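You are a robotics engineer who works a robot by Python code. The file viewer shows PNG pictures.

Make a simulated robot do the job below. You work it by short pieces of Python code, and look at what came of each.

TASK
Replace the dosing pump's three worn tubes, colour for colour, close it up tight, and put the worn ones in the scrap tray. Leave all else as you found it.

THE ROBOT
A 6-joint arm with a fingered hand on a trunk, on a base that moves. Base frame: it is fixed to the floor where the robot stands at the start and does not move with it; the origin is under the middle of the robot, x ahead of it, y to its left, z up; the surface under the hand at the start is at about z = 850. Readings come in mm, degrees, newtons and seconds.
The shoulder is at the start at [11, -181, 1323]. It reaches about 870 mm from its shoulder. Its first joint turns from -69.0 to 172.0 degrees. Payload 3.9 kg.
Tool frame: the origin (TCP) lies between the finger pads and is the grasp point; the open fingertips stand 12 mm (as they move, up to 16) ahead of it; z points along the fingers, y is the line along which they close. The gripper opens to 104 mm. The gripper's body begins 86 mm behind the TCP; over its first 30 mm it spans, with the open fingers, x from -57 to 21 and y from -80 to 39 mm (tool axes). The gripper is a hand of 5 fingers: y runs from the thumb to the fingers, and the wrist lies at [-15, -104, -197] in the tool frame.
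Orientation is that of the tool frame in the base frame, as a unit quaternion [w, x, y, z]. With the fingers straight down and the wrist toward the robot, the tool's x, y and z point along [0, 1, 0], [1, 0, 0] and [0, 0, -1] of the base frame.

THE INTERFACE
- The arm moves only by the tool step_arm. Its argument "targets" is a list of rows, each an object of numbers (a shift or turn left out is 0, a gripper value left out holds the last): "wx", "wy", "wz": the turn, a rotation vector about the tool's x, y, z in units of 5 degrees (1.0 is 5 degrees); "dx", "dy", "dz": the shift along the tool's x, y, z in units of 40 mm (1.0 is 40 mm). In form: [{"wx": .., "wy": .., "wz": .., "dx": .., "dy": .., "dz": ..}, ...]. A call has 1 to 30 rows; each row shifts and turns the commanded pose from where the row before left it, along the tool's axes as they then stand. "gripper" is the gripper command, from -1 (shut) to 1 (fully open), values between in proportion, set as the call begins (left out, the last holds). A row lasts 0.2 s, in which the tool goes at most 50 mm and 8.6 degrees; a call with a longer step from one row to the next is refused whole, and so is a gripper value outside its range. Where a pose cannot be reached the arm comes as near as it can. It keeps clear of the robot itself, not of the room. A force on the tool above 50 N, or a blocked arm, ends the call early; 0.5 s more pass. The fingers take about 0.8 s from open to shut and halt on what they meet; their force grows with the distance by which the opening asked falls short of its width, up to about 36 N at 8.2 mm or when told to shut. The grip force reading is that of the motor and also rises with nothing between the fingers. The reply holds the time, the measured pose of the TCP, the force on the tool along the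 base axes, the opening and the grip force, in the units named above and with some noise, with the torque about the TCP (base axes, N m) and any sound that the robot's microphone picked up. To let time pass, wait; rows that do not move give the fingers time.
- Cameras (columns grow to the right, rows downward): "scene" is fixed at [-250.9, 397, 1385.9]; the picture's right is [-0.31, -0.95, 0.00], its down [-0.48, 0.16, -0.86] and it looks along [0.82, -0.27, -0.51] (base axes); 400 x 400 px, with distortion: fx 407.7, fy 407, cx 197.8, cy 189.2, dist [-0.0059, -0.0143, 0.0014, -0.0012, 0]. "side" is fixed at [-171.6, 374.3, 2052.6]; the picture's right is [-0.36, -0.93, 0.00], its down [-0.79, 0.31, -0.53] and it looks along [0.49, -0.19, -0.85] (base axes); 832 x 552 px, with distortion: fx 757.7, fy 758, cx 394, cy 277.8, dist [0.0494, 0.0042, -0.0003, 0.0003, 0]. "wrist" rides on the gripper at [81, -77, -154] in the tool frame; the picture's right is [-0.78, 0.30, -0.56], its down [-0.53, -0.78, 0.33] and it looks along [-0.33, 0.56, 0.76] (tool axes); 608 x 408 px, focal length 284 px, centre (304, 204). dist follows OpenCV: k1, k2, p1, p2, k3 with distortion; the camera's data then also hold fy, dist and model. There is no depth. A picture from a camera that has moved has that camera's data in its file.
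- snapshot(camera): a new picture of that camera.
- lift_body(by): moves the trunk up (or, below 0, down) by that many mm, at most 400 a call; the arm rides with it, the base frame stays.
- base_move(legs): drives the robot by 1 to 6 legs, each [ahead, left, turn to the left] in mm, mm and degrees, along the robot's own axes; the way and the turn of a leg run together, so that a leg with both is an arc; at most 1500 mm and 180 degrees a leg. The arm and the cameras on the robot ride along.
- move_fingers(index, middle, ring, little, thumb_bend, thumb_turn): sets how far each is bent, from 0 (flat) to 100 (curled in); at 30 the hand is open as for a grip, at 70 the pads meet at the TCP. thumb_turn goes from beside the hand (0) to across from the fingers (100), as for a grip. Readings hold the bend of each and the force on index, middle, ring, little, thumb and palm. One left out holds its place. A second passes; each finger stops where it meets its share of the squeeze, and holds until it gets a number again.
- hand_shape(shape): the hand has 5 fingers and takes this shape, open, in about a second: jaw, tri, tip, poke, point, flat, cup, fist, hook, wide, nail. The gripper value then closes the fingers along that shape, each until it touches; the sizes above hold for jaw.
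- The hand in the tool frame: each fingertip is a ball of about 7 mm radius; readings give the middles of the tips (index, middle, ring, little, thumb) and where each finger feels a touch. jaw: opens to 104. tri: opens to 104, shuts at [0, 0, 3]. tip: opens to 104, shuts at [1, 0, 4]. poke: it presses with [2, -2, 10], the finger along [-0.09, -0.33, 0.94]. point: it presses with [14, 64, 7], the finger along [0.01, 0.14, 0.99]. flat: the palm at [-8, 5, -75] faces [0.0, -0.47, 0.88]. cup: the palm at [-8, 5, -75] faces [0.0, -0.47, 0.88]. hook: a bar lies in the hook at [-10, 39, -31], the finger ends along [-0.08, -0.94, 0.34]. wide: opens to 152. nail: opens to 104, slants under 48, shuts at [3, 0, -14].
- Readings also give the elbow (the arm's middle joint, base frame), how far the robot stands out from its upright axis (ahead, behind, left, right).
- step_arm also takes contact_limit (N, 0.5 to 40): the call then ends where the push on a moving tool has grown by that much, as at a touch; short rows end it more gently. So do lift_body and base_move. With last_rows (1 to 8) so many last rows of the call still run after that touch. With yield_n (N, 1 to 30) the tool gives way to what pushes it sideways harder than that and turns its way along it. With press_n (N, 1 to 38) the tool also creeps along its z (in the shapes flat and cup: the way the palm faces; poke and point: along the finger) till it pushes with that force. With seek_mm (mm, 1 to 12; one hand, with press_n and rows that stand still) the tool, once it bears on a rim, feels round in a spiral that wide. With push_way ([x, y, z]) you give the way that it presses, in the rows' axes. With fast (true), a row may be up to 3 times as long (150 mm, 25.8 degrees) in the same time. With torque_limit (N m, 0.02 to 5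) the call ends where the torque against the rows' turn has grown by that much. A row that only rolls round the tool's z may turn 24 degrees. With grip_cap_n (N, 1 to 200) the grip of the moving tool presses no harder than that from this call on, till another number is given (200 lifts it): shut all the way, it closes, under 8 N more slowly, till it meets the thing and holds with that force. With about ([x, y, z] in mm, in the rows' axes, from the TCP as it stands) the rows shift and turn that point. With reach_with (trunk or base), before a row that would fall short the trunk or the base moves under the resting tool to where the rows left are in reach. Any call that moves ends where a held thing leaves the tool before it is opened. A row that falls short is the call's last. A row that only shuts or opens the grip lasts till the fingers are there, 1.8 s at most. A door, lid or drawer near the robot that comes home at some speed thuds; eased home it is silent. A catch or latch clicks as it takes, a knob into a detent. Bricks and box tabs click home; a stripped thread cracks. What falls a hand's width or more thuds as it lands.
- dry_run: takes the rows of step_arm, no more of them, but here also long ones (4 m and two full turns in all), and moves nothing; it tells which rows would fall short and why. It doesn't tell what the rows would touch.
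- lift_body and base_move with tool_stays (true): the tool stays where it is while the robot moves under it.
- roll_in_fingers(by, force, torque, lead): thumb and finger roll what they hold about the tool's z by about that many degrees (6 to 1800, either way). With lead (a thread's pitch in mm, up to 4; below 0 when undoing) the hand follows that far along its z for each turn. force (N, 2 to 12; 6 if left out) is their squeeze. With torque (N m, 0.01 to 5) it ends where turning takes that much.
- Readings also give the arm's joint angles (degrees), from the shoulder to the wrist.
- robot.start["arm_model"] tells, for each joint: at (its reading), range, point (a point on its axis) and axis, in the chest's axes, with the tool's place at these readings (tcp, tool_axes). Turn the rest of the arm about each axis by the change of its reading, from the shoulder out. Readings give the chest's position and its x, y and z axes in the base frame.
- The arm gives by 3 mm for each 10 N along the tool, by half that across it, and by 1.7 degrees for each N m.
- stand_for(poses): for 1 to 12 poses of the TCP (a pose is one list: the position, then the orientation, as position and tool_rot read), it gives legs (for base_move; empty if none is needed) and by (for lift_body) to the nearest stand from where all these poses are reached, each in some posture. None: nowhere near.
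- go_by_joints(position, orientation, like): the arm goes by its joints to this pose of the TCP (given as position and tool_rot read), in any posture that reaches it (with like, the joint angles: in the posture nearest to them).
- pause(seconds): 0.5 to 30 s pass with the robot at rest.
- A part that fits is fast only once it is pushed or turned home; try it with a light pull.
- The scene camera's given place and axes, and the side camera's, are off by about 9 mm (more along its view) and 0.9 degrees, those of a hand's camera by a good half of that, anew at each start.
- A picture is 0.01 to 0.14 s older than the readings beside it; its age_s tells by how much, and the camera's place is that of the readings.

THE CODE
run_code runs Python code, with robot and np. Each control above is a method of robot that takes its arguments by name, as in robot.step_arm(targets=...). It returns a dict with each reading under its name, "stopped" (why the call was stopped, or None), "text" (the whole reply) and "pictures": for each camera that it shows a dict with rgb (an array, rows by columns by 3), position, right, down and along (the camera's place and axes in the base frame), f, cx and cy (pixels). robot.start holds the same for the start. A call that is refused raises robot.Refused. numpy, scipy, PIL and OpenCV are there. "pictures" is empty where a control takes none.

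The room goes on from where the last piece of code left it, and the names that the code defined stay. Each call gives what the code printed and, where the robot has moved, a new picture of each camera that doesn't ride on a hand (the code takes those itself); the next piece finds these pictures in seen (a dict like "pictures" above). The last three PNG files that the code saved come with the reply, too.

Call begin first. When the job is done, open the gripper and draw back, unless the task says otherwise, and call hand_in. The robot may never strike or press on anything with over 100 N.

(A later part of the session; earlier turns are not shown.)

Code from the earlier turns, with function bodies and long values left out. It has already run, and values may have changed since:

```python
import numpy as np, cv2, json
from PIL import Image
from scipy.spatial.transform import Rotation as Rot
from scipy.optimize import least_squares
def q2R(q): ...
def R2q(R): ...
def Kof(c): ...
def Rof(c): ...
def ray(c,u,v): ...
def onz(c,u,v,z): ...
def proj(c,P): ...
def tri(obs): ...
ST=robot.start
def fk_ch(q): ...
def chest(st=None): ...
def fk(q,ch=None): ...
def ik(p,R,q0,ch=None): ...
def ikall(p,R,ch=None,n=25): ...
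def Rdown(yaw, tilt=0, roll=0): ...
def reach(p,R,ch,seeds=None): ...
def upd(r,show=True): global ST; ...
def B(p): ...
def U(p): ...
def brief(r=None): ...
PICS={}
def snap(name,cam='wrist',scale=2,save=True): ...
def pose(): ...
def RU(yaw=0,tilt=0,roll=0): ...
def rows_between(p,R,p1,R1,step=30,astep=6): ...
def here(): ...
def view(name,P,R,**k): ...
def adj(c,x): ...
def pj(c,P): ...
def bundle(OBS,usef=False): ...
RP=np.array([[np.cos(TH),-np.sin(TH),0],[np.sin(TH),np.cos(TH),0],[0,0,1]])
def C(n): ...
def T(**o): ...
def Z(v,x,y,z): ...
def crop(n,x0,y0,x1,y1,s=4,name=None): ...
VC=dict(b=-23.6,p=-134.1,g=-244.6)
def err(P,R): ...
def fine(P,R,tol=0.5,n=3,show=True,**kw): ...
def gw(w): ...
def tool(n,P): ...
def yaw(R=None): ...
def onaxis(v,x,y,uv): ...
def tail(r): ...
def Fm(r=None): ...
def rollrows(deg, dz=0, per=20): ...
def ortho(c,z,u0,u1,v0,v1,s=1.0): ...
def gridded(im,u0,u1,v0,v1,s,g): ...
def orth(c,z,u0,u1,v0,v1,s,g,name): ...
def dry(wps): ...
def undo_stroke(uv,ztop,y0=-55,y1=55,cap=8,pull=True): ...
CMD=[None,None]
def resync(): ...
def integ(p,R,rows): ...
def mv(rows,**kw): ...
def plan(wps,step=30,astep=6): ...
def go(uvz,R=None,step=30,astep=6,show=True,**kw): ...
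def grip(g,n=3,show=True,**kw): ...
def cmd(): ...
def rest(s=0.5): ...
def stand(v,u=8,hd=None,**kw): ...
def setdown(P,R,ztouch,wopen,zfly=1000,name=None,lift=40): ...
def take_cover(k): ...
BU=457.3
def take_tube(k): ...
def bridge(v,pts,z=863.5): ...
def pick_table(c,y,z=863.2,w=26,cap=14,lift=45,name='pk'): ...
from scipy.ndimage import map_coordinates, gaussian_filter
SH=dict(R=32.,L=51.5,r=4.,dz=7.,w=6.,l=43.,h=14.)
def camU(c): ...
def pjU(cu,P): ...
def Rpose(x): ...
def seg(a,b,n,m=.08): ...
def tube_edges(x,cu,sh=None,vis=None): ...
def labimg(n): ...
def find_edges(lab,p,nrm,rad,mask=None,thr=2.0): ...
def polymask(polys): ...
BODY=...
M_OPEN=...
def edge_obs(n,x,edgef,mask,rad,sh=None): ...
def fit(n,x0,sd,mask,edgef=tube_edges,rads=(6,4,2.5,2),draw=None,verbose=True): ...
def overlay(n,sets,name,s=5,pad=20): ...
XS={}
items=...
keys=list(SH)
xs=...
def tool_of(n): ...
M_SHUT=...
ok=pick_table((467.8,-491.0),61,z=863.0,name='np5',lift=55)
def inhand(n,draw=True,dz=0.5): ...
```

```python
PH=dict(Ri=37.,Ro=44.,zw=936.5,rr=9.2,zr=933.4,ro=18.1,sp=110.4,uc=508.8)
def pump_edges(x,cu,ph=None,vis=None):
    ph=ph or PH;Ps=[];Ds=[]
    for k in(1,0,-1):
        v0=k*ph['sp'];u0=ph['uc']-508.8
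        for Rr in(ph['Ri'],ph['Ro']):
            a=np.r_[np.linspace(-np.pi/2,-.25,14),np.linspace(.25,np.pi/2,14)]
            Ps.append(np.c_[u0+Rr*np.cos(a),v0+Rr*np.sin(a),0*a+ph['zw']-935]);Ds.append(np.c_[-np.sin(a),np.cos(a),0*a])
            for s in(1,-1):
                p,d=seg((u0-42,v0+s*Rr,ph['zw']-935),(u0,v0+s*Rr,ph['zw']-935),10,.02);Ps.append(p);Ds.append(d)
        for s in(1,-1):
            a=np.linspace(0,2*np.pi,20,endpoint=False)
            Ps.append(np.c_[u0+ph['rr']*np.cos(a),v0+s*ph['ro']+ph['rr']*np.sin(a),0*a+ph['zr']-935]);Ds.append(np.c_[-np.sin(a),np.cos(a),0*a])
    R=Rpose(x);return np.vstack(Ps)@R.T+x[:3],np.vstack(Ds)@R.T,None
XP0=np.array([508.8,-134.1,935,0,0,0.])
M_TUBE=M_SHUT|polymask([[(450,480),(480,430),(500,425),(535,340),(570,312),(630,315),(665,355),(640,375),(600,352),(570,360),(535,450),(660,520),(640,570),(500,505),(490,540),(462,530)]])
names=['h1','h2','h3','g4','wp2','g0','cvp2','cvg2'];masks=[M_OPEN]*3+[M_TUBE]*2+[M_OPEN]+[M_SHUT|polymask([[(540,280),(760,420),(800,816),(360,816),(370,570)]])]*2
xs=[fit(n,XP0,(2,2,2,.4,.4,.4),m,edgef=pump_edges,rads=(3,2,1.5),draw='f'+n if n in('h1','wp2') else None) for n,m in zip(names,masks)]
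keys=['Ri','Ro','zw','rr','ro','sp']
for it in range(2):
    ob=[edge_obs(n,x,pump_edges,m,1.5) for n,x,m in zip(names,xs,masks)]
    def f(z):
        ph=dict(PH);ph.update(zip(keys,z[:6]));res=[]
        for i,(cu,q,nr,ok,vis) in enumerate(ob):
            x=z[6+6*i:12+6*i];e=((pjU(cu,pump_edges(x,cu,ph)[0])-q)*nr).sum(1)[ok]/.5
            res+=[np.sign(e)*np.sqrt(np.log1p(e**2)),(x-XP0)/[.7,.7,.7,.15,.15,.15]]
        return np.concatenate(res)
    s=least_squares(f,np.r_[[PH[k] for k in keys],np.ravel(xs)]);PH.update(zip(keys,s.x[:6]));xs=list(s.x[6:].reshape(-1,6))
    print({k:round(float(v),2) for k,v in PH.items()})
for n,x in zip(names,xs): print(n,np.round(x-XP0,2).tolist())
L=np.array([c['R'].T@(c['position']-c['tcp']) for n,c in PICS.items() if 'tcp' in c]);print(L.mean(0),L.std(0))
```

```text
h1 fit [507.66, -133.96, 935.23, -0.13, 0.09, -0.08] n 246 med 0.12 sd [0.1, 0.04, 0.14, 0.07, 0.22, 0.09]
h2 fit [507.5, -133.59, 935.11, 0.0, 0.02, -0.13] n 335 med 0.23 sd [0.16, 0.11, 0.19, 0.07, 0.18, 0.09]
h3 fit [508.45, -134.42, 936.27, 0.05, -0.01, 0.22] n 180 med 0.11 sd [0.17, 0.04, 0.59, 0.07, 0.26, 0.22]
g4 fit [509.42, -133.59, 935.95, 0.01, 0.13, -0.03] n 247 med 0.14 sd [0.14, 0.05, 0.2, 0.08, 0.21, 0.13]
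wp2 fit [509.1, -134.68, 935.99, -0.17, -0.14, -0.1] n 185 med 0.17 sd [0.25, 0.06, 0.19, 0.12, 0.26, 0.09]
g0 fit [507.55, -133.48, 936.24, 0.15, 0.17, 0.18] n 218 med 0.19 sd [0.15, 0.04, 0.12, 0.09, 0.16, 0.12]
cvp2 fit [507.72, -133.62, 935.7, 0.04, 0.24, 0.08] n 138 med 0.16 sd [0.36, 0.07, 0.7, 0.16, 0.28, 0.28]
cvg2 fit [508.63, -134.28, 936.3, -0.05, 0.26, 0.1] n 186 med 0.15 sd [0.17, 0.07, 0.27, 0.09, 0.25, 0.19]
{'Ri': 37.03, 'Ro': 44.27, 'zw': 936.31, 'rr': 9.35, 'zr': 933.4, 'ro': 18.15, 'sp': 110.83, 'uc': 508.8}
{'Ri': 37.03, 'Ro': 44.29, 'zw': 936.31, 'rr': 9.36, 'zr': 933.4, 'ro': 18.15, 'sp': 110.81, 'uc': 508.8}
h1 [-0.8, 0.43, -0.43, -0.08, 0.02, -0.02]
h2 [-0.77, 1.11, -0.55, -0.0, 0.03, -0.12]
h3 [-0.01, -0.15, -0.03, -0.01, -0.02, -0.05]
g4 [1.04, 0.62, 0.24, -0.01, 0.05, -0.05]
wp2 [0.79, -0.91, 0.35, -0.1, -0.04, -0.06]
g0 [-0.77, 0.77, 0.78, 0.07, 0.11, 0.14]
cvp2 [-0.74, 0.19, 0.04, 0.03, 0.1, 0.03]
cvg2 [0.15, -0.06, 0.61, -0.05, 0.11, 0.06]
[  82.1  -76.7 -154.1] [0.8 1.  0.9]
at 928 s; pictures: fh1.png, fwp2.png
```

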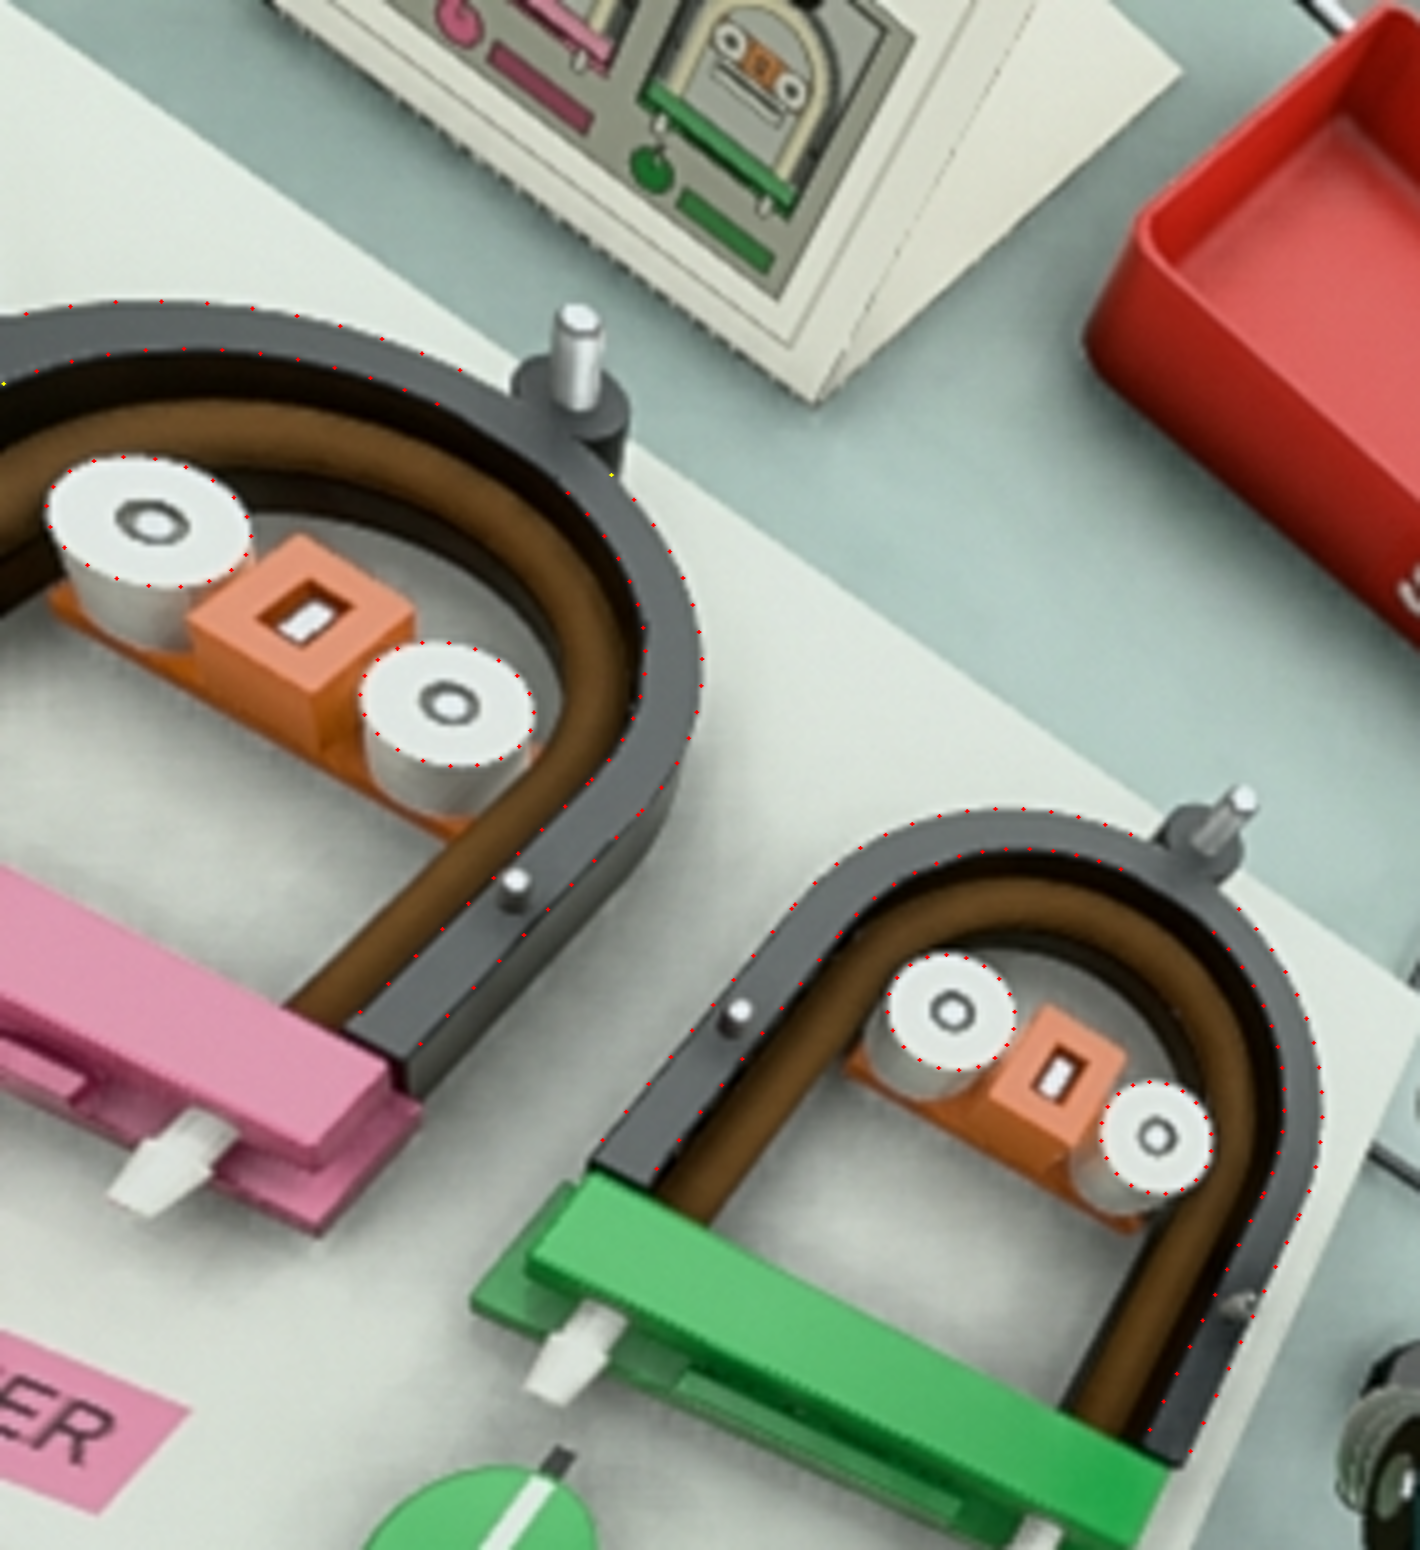

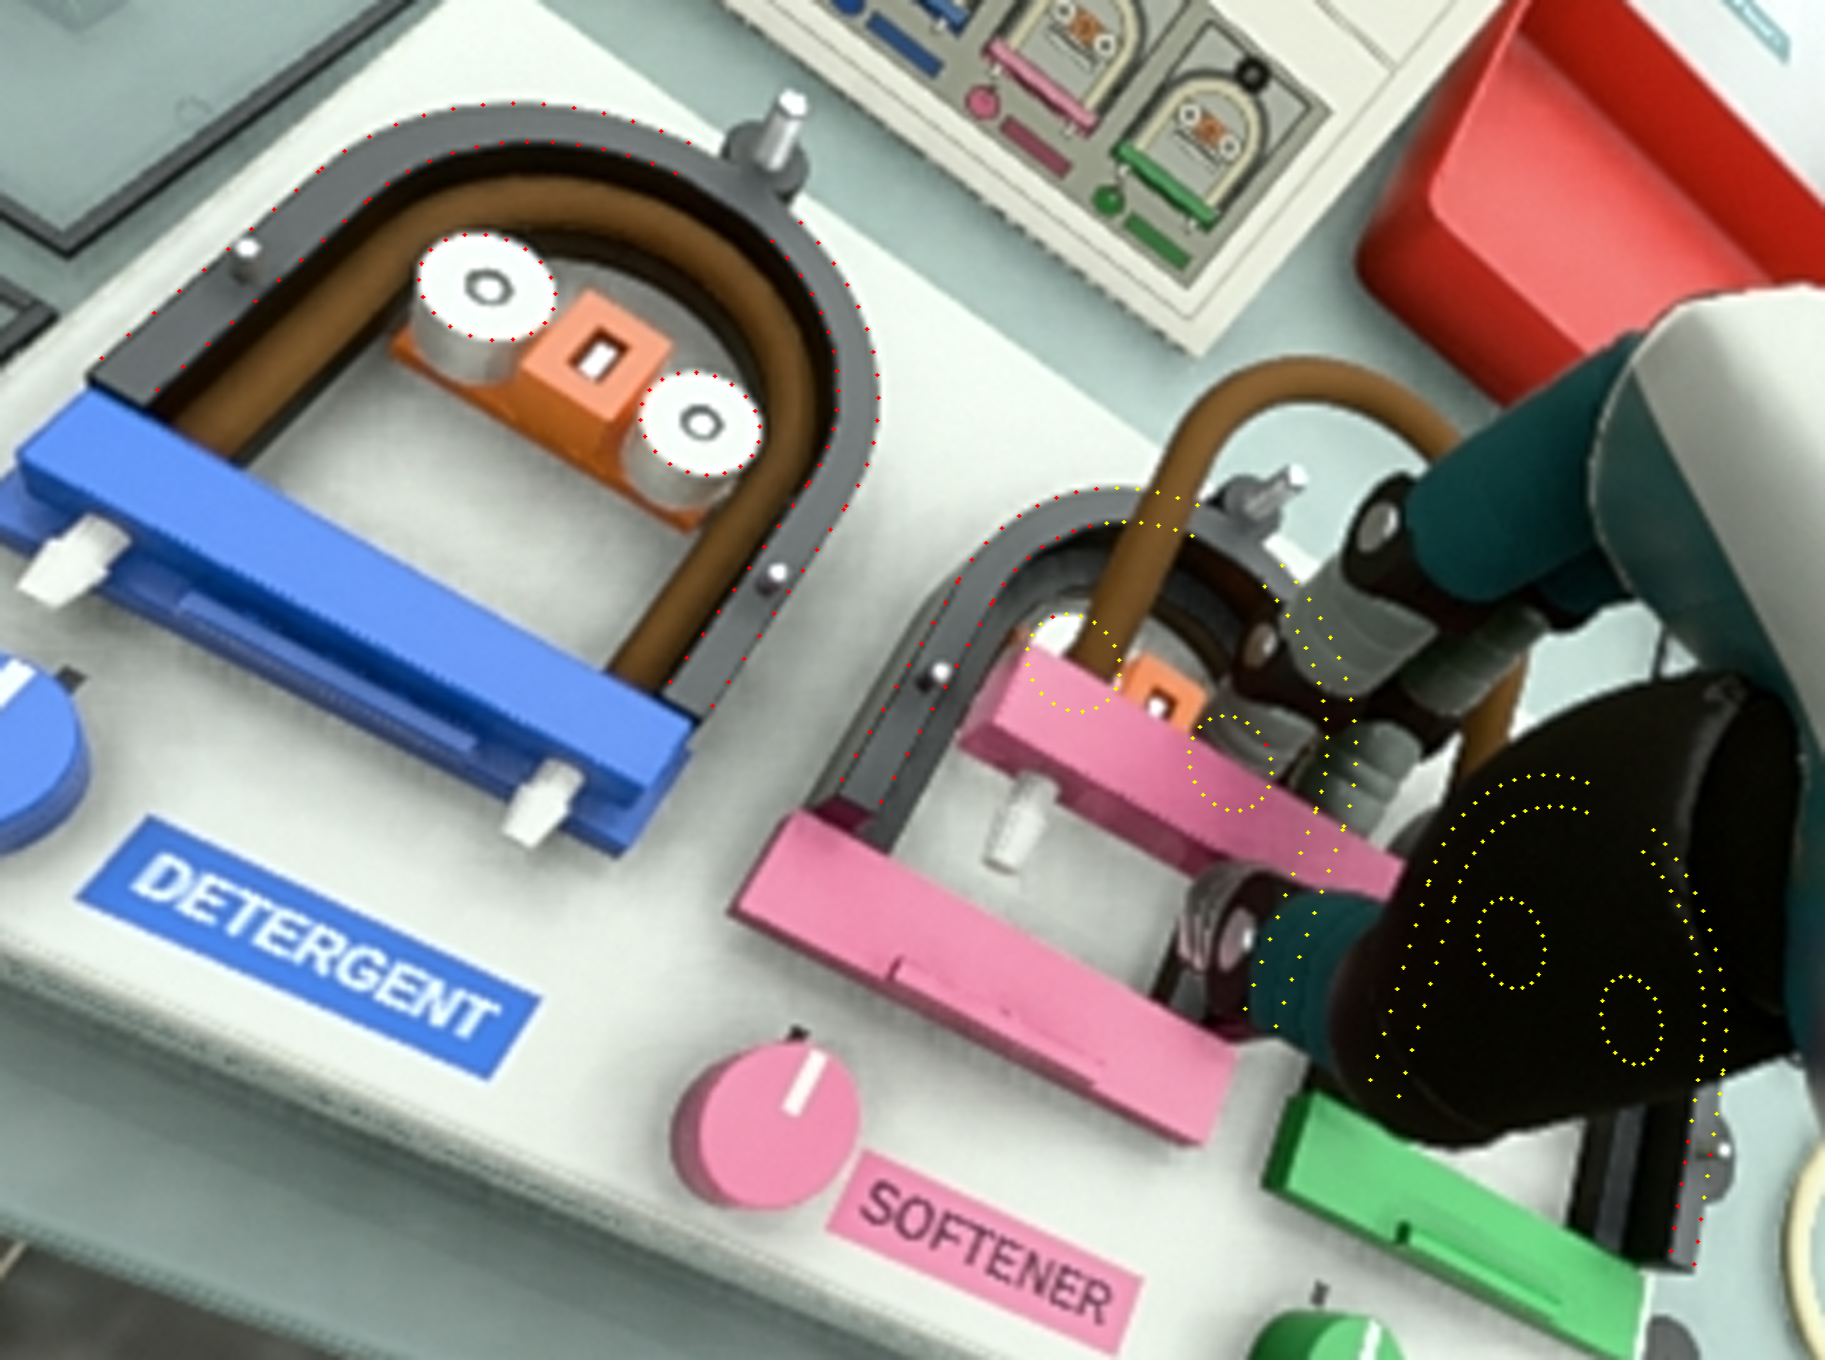

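```python
KS=dict(b=1,p=0,g=-1)
def seat_err(n,k,draw=True,zprior=0.5):
    c=PICS[n];p=U(c['tcp']);Rt=RP.T@c['R'];y=np.degrees(np.arctan2(Rt[1,1],Rt[0,1]))
    pc=U(c['position'])-Rt@np.array([82.1,-76.7,-154.1])
    xt=fit(n,(pc[0]-1,pc[1],pc[2]+zprior,y+1,0,0),(5,5,.7,5,4,1.2),M_SHUT,rads=(5,3,2,1.5),verbose=False)
    xp=fit(n,XP0,(1.2,1.2,1.0,.2,.2,.2),M_TUBE,edgef=pump_edges,rads=(3,2,1.5),verbose=False)
    Rp=Rpose(xp);rel=Rp.T@(xt[:3]-xp[:3])-[-51.0,KS[k]*PH['sp'],0.5];ang=Rot.from_matrix(Rp.T@Rpose(xt)).as_euler('ZYX',degrees=True)
    print(n,'tube-seat',rel.round(2).tolist(),'ypr',ang.round(2).tolist(),'| pump',(xp-XP0).round(1),'tube-tcp',(xt[:3]-pc).round(1))
    if draw:
        cu=camU(C(n));a=pjU(cu,tube_edges(xt,cu)[0]);b=pjU(cu,pump_edges(xp,cu)[0]);b=b[(b[:,0]>200)&(b[:,0]<360)&(b[:,1]>130)&(b[:,1]<300)]
        overlay(n,[(a,np.ones(len(a),bool)),(b,np.zeros(len(b),bool))],'f'+n,s=6)
    return rel,ang
def correct(rel,ang,z,du=0,gain=1.0,**kw):
    # turn the tool so that the tube is square, and shift so that it is over the seat at height z above it
    dR=Rot.from_euler('ZYX',np.array(ang)*gain,degrees=True).as_matrix().T
    R=RP@dR@RP.T@CMD[1];p=cmd()+[-(rel[0]-du)*gain,-rel[1]*gain,z-rel[2]]
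    return go(p,R,show=False,**kw)
go((490,-470,1000),RU(0),step=15,show=False)
stand(170)
go((BU+1,VC['p'],985),RU(-1.5),step=15,show=False)
go((BU+1,VC['p'],958),RU(-1.5),step=5,contact_limit=3);rest();snap('i1')
rel,ang=seat_err('i1','p')
```

```text
base [  7.3 164.6   0. ] 0.2 tcp [ 486.8 -138.   999.7] -0.0 None
t 935.1 uvz [ 456.8 -135.2  958.8] F [-0.7  0.6 -1.2] T [0.02, 0.01, -0.04] w 7.4 gf 13.9 ff [6.8, 5.3, 0.0, 0.0, 12.1, 0.1] stop None
i1 tube-seat [0.2, 0.69, 23.31] ypr [-0.57, 2.19, -0.47] | pump [ 0.1 -0.7 -0.1  0.  -0.   0. ] tube-tcp [-0.5  0.6  1. ]
at 936 s; pictures: scene, side, i1.png, fi1.png
```

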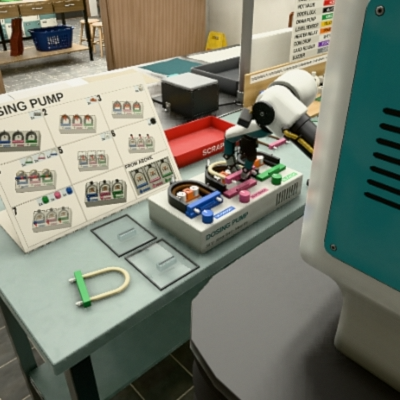

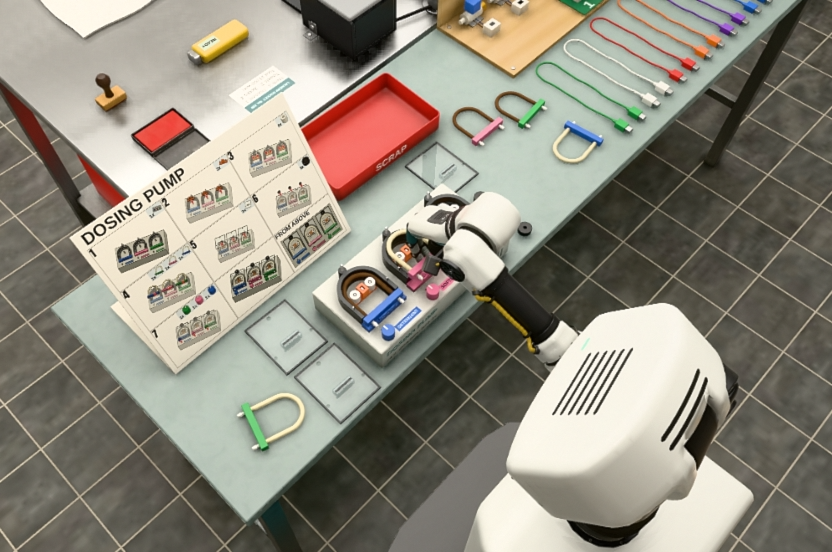

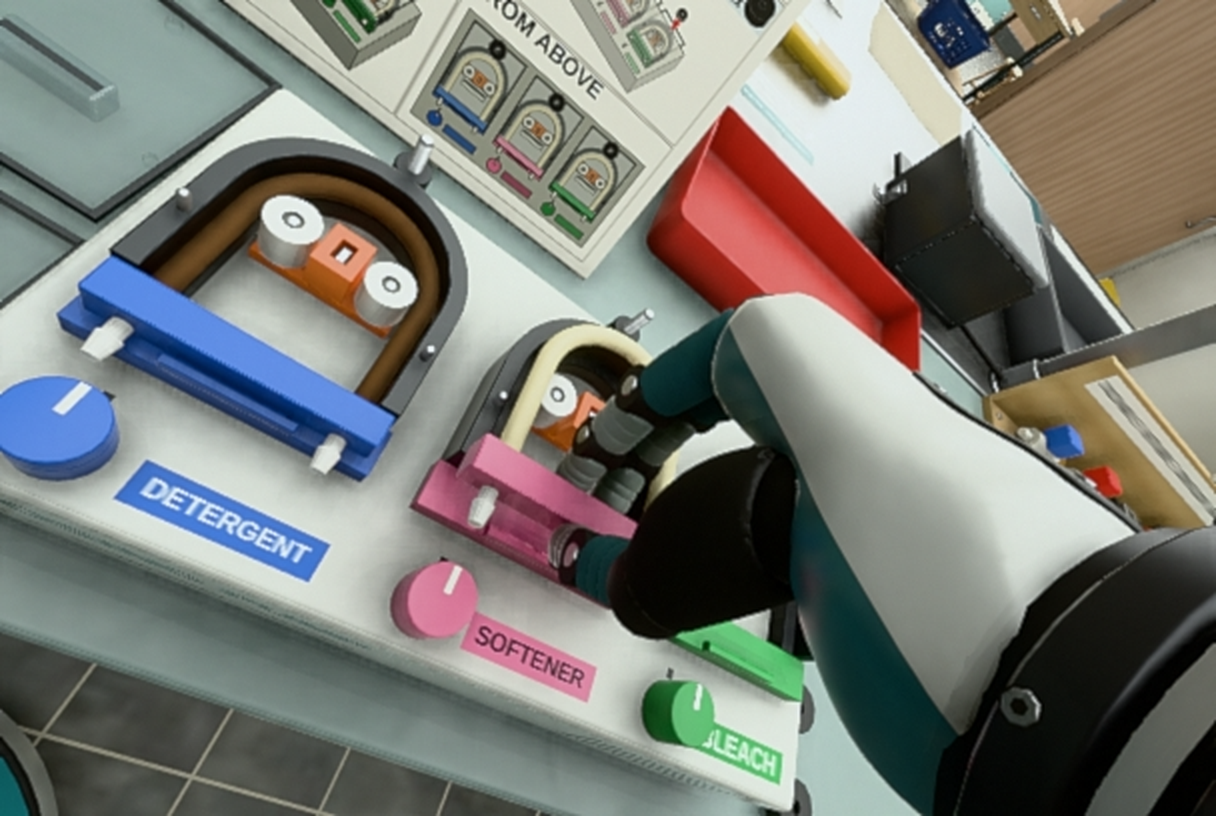

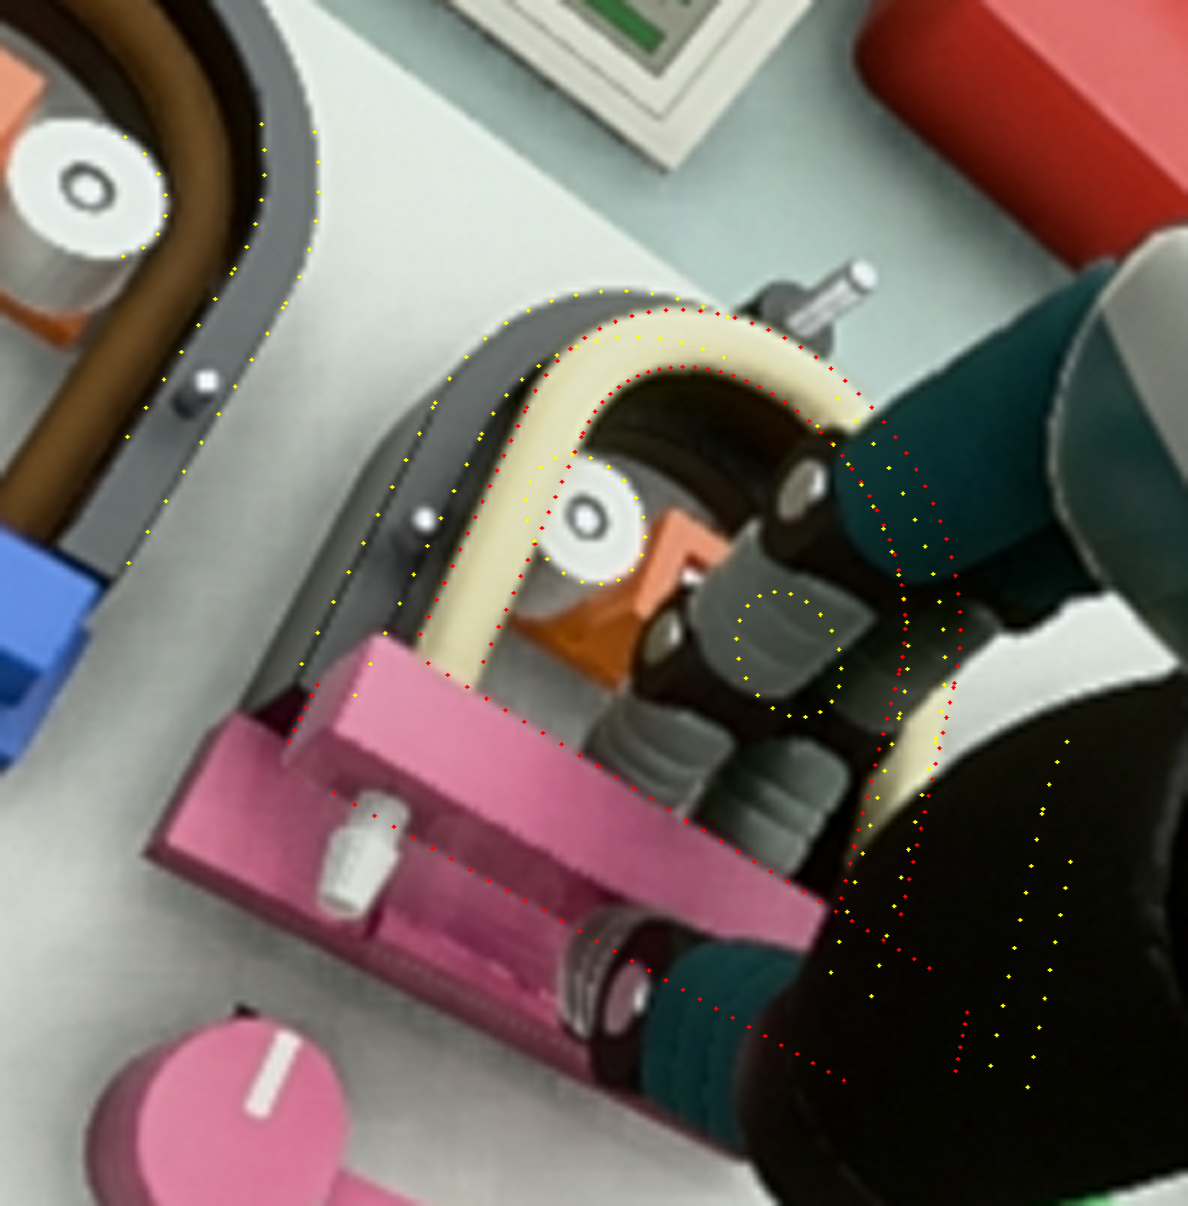

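```python
correct(rel,ang*[1,.7,.5],17,du=-0.4,step=2,contact_limit=3);rest();snap('i2',save=False)
rel,ang=seat_err('i2','p',draw=False)
correct(rel,ang*[.7,0,0],10,du=-0.4,step=1,contact_limit=2.5);st=ST['stopped'];rest();print(here(),Fm(),st);snap('i3',save=False)
rel,ang=seat_err('i3','p')
```

```text
i2 tube-seat [-1.04, 0.8, 16.65] ypr [-1.02, 0.4, -0.18] | pump [0.1 0.4 0.2 0.  0.1 0.1] tube-tcp [-1.3  0.7  0.9]
[ 458.6 -135.8  944.9] [0.2 0.2 0. ] None
i3 tube-seat [-0.62, 0.1, 10.58] ypr [-0.08, 0.39, -0.18] | pump [ 0.7 -1.5  1.3 -0.   0.   0.1] tube-tcp [-1.   0.3  1.4]
at 940 s; pictures: scene, side, fi3.png
```

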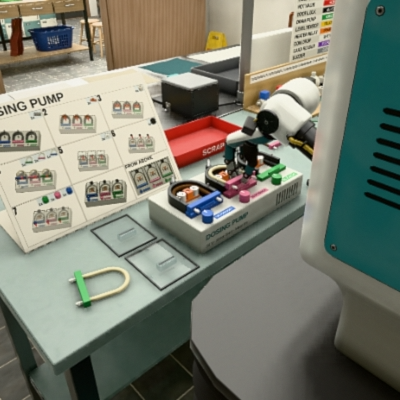

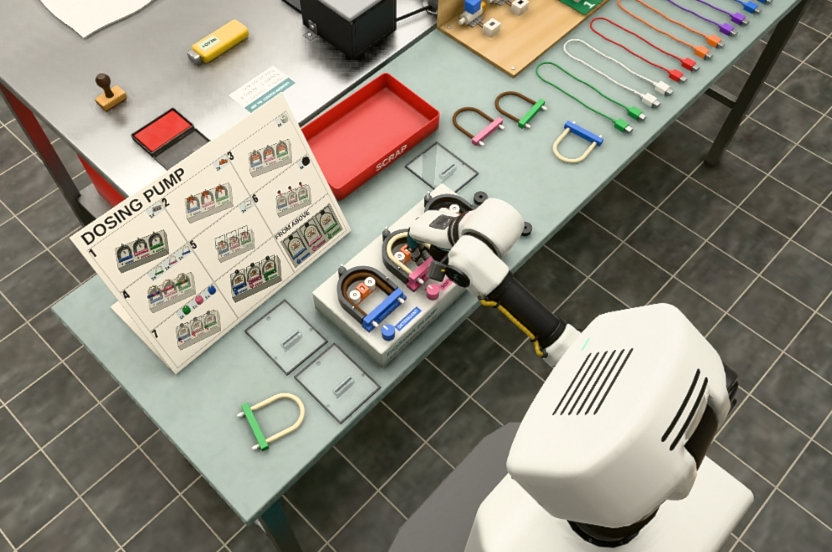

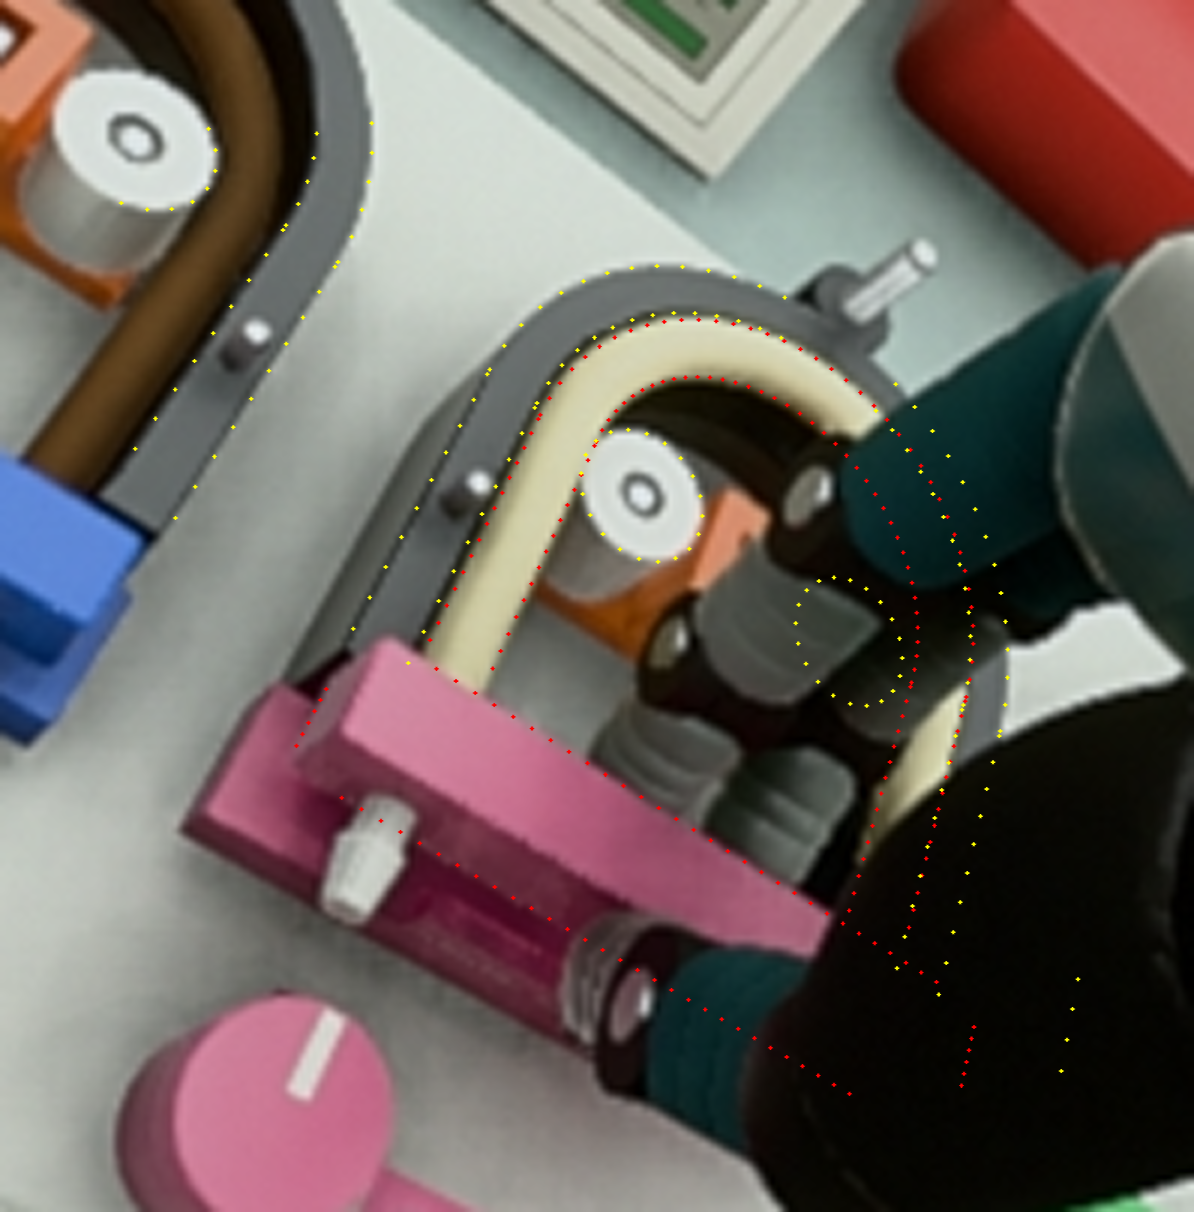

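```python
correct(rel,ang*0,5,du=-0.1,step=1,contact_limit=2.5);st=ST['stopped'];rest();print(here(),Fm(),st);snap('i4',save=False)
rel,ang=seat_err('i4','p',draw=False)
if not st:
    correct(rel,ang*0,-2.5,du=0,step=.7,contact_limit=3);st=ST['stopped'];rest();print(here(),Fm(),st,ST['touch']);snap('i5')
    rel,ang=seat_err('i5','p')
print('reference, worn tubes as seated:');seat_err('wp1','p',draw=False);seat_err('g1','g',draw=False)
```

```text
[ 459.2 -135.6  940. ] [ 0.1 -0.4 -0.1] None
i4 tube-seat [1.13, -0.13, 4.2] ypr [-0.34, 0.04, -0.1] | pump [ 0.6 -0.6  0.6  0.1  0.1 -0. ] tube-tcp [-0.5  0.3  0.5]
[ 459.5 -135.1  937.8] [-0.5 -0.7  2. ] stopped in row 8: the force on the tool changed by as much as was asked; the commanded pose now lies on the row's line, as far along as the tool got [[9.7, 4.0, 2.7], [-9.1, 3.5, 4.1], None, None, [0.0, -9.4, 3.7]]
i5 tube-seat [0.92, 0.31, 1.38] ypr [-0.15, -1.14, -0.33] | pump [-0.2 -0.6  0.9  0.1  0.  -0. ] tube-tcp [-0.2  0.1  0.5]
reference, worn tubes as seated:
wp1 tube-seat [-0.84, -0.13, -0.28] ypr [-0.19, -3.62, -0.61] | pump [ 0.1 -0.9  0.9  0.1  0.  -0. ] tube-tcp [-0.  -0.   0.6]
g1 tube-seat [-0.96, 0.06, -0.18] ypr [-0.32, -3.42, -0.77] | pump [-0.5 -0.1  0.3  0.   0.2  0.1] tube-tcp [-1.3 -0.2  0.8]
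at 944 s; pictures: scene, side, i5.png, fi5.png
```

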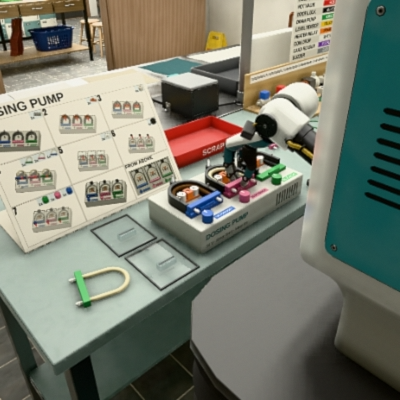

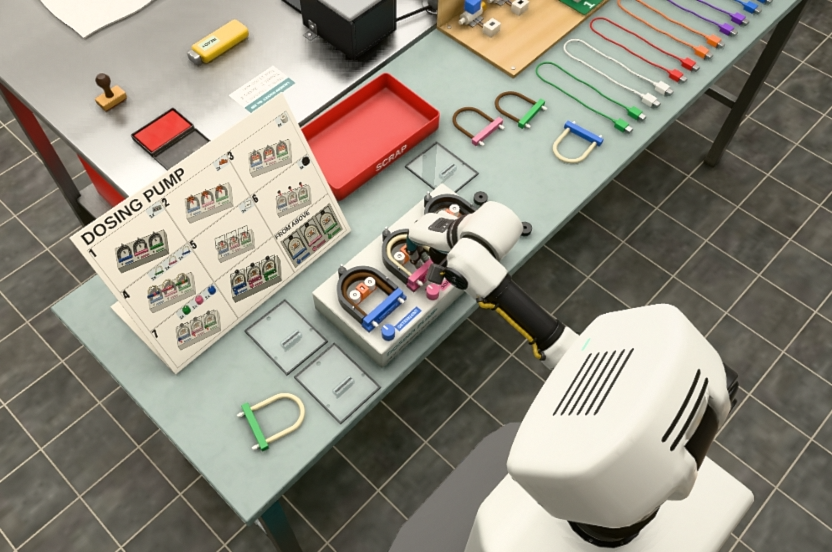

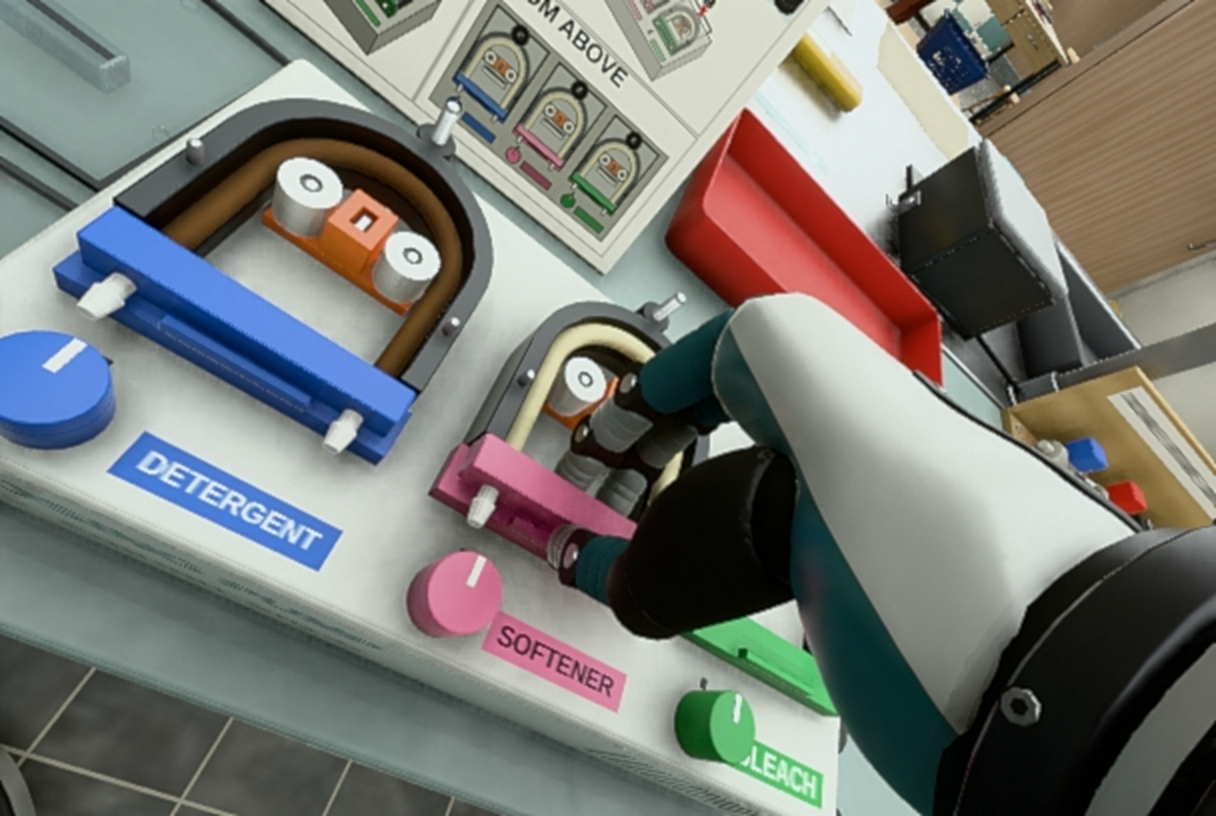

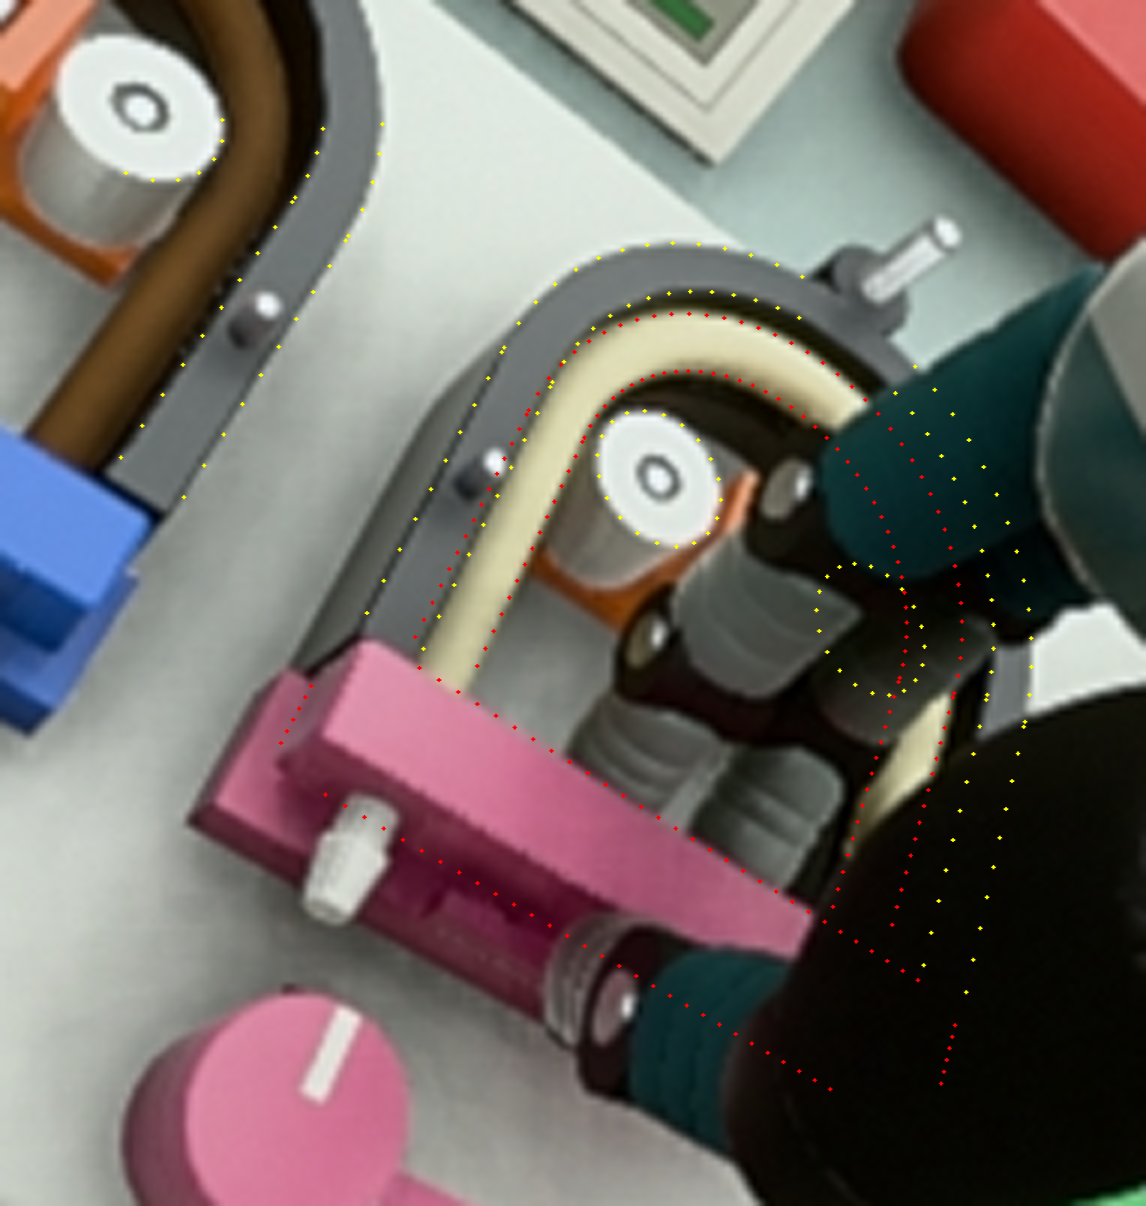

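```python
def release(w,caps=(5,2)):
    for cp in caps: grip(-1,n=2,show=False,grip_cap_n=cp)
    print('eased',ST['finger forces'],Fm())
    grip(gw(w),n=2,show=False)
release(27)
p=cmd();go((p[0],p[1],965),None,step=5,contact_limit=3)
go((490,-190,985),RU(0),show=False);rest();snap('i6')
orth(C('i6'),935.5,430,570,-195,-75,6,10,'o1')
```

```text
eased [1.5, 1.7, 0.0, 0.1, 4.9, 0.0] [ 0.2 -0.8  2. ]
t 949.0 uvz [ 459.9 -135.7  963.2] F [0.3 0.5 0.7] T [0.0, -0.02, 0.01] w 28.9 gf 0.1 ff [0.1, 0.0, 0.0, 0.0, 0.0, 0.0] stop None
at 951 s; pictures: scene, side, i6.png, o1.png
```

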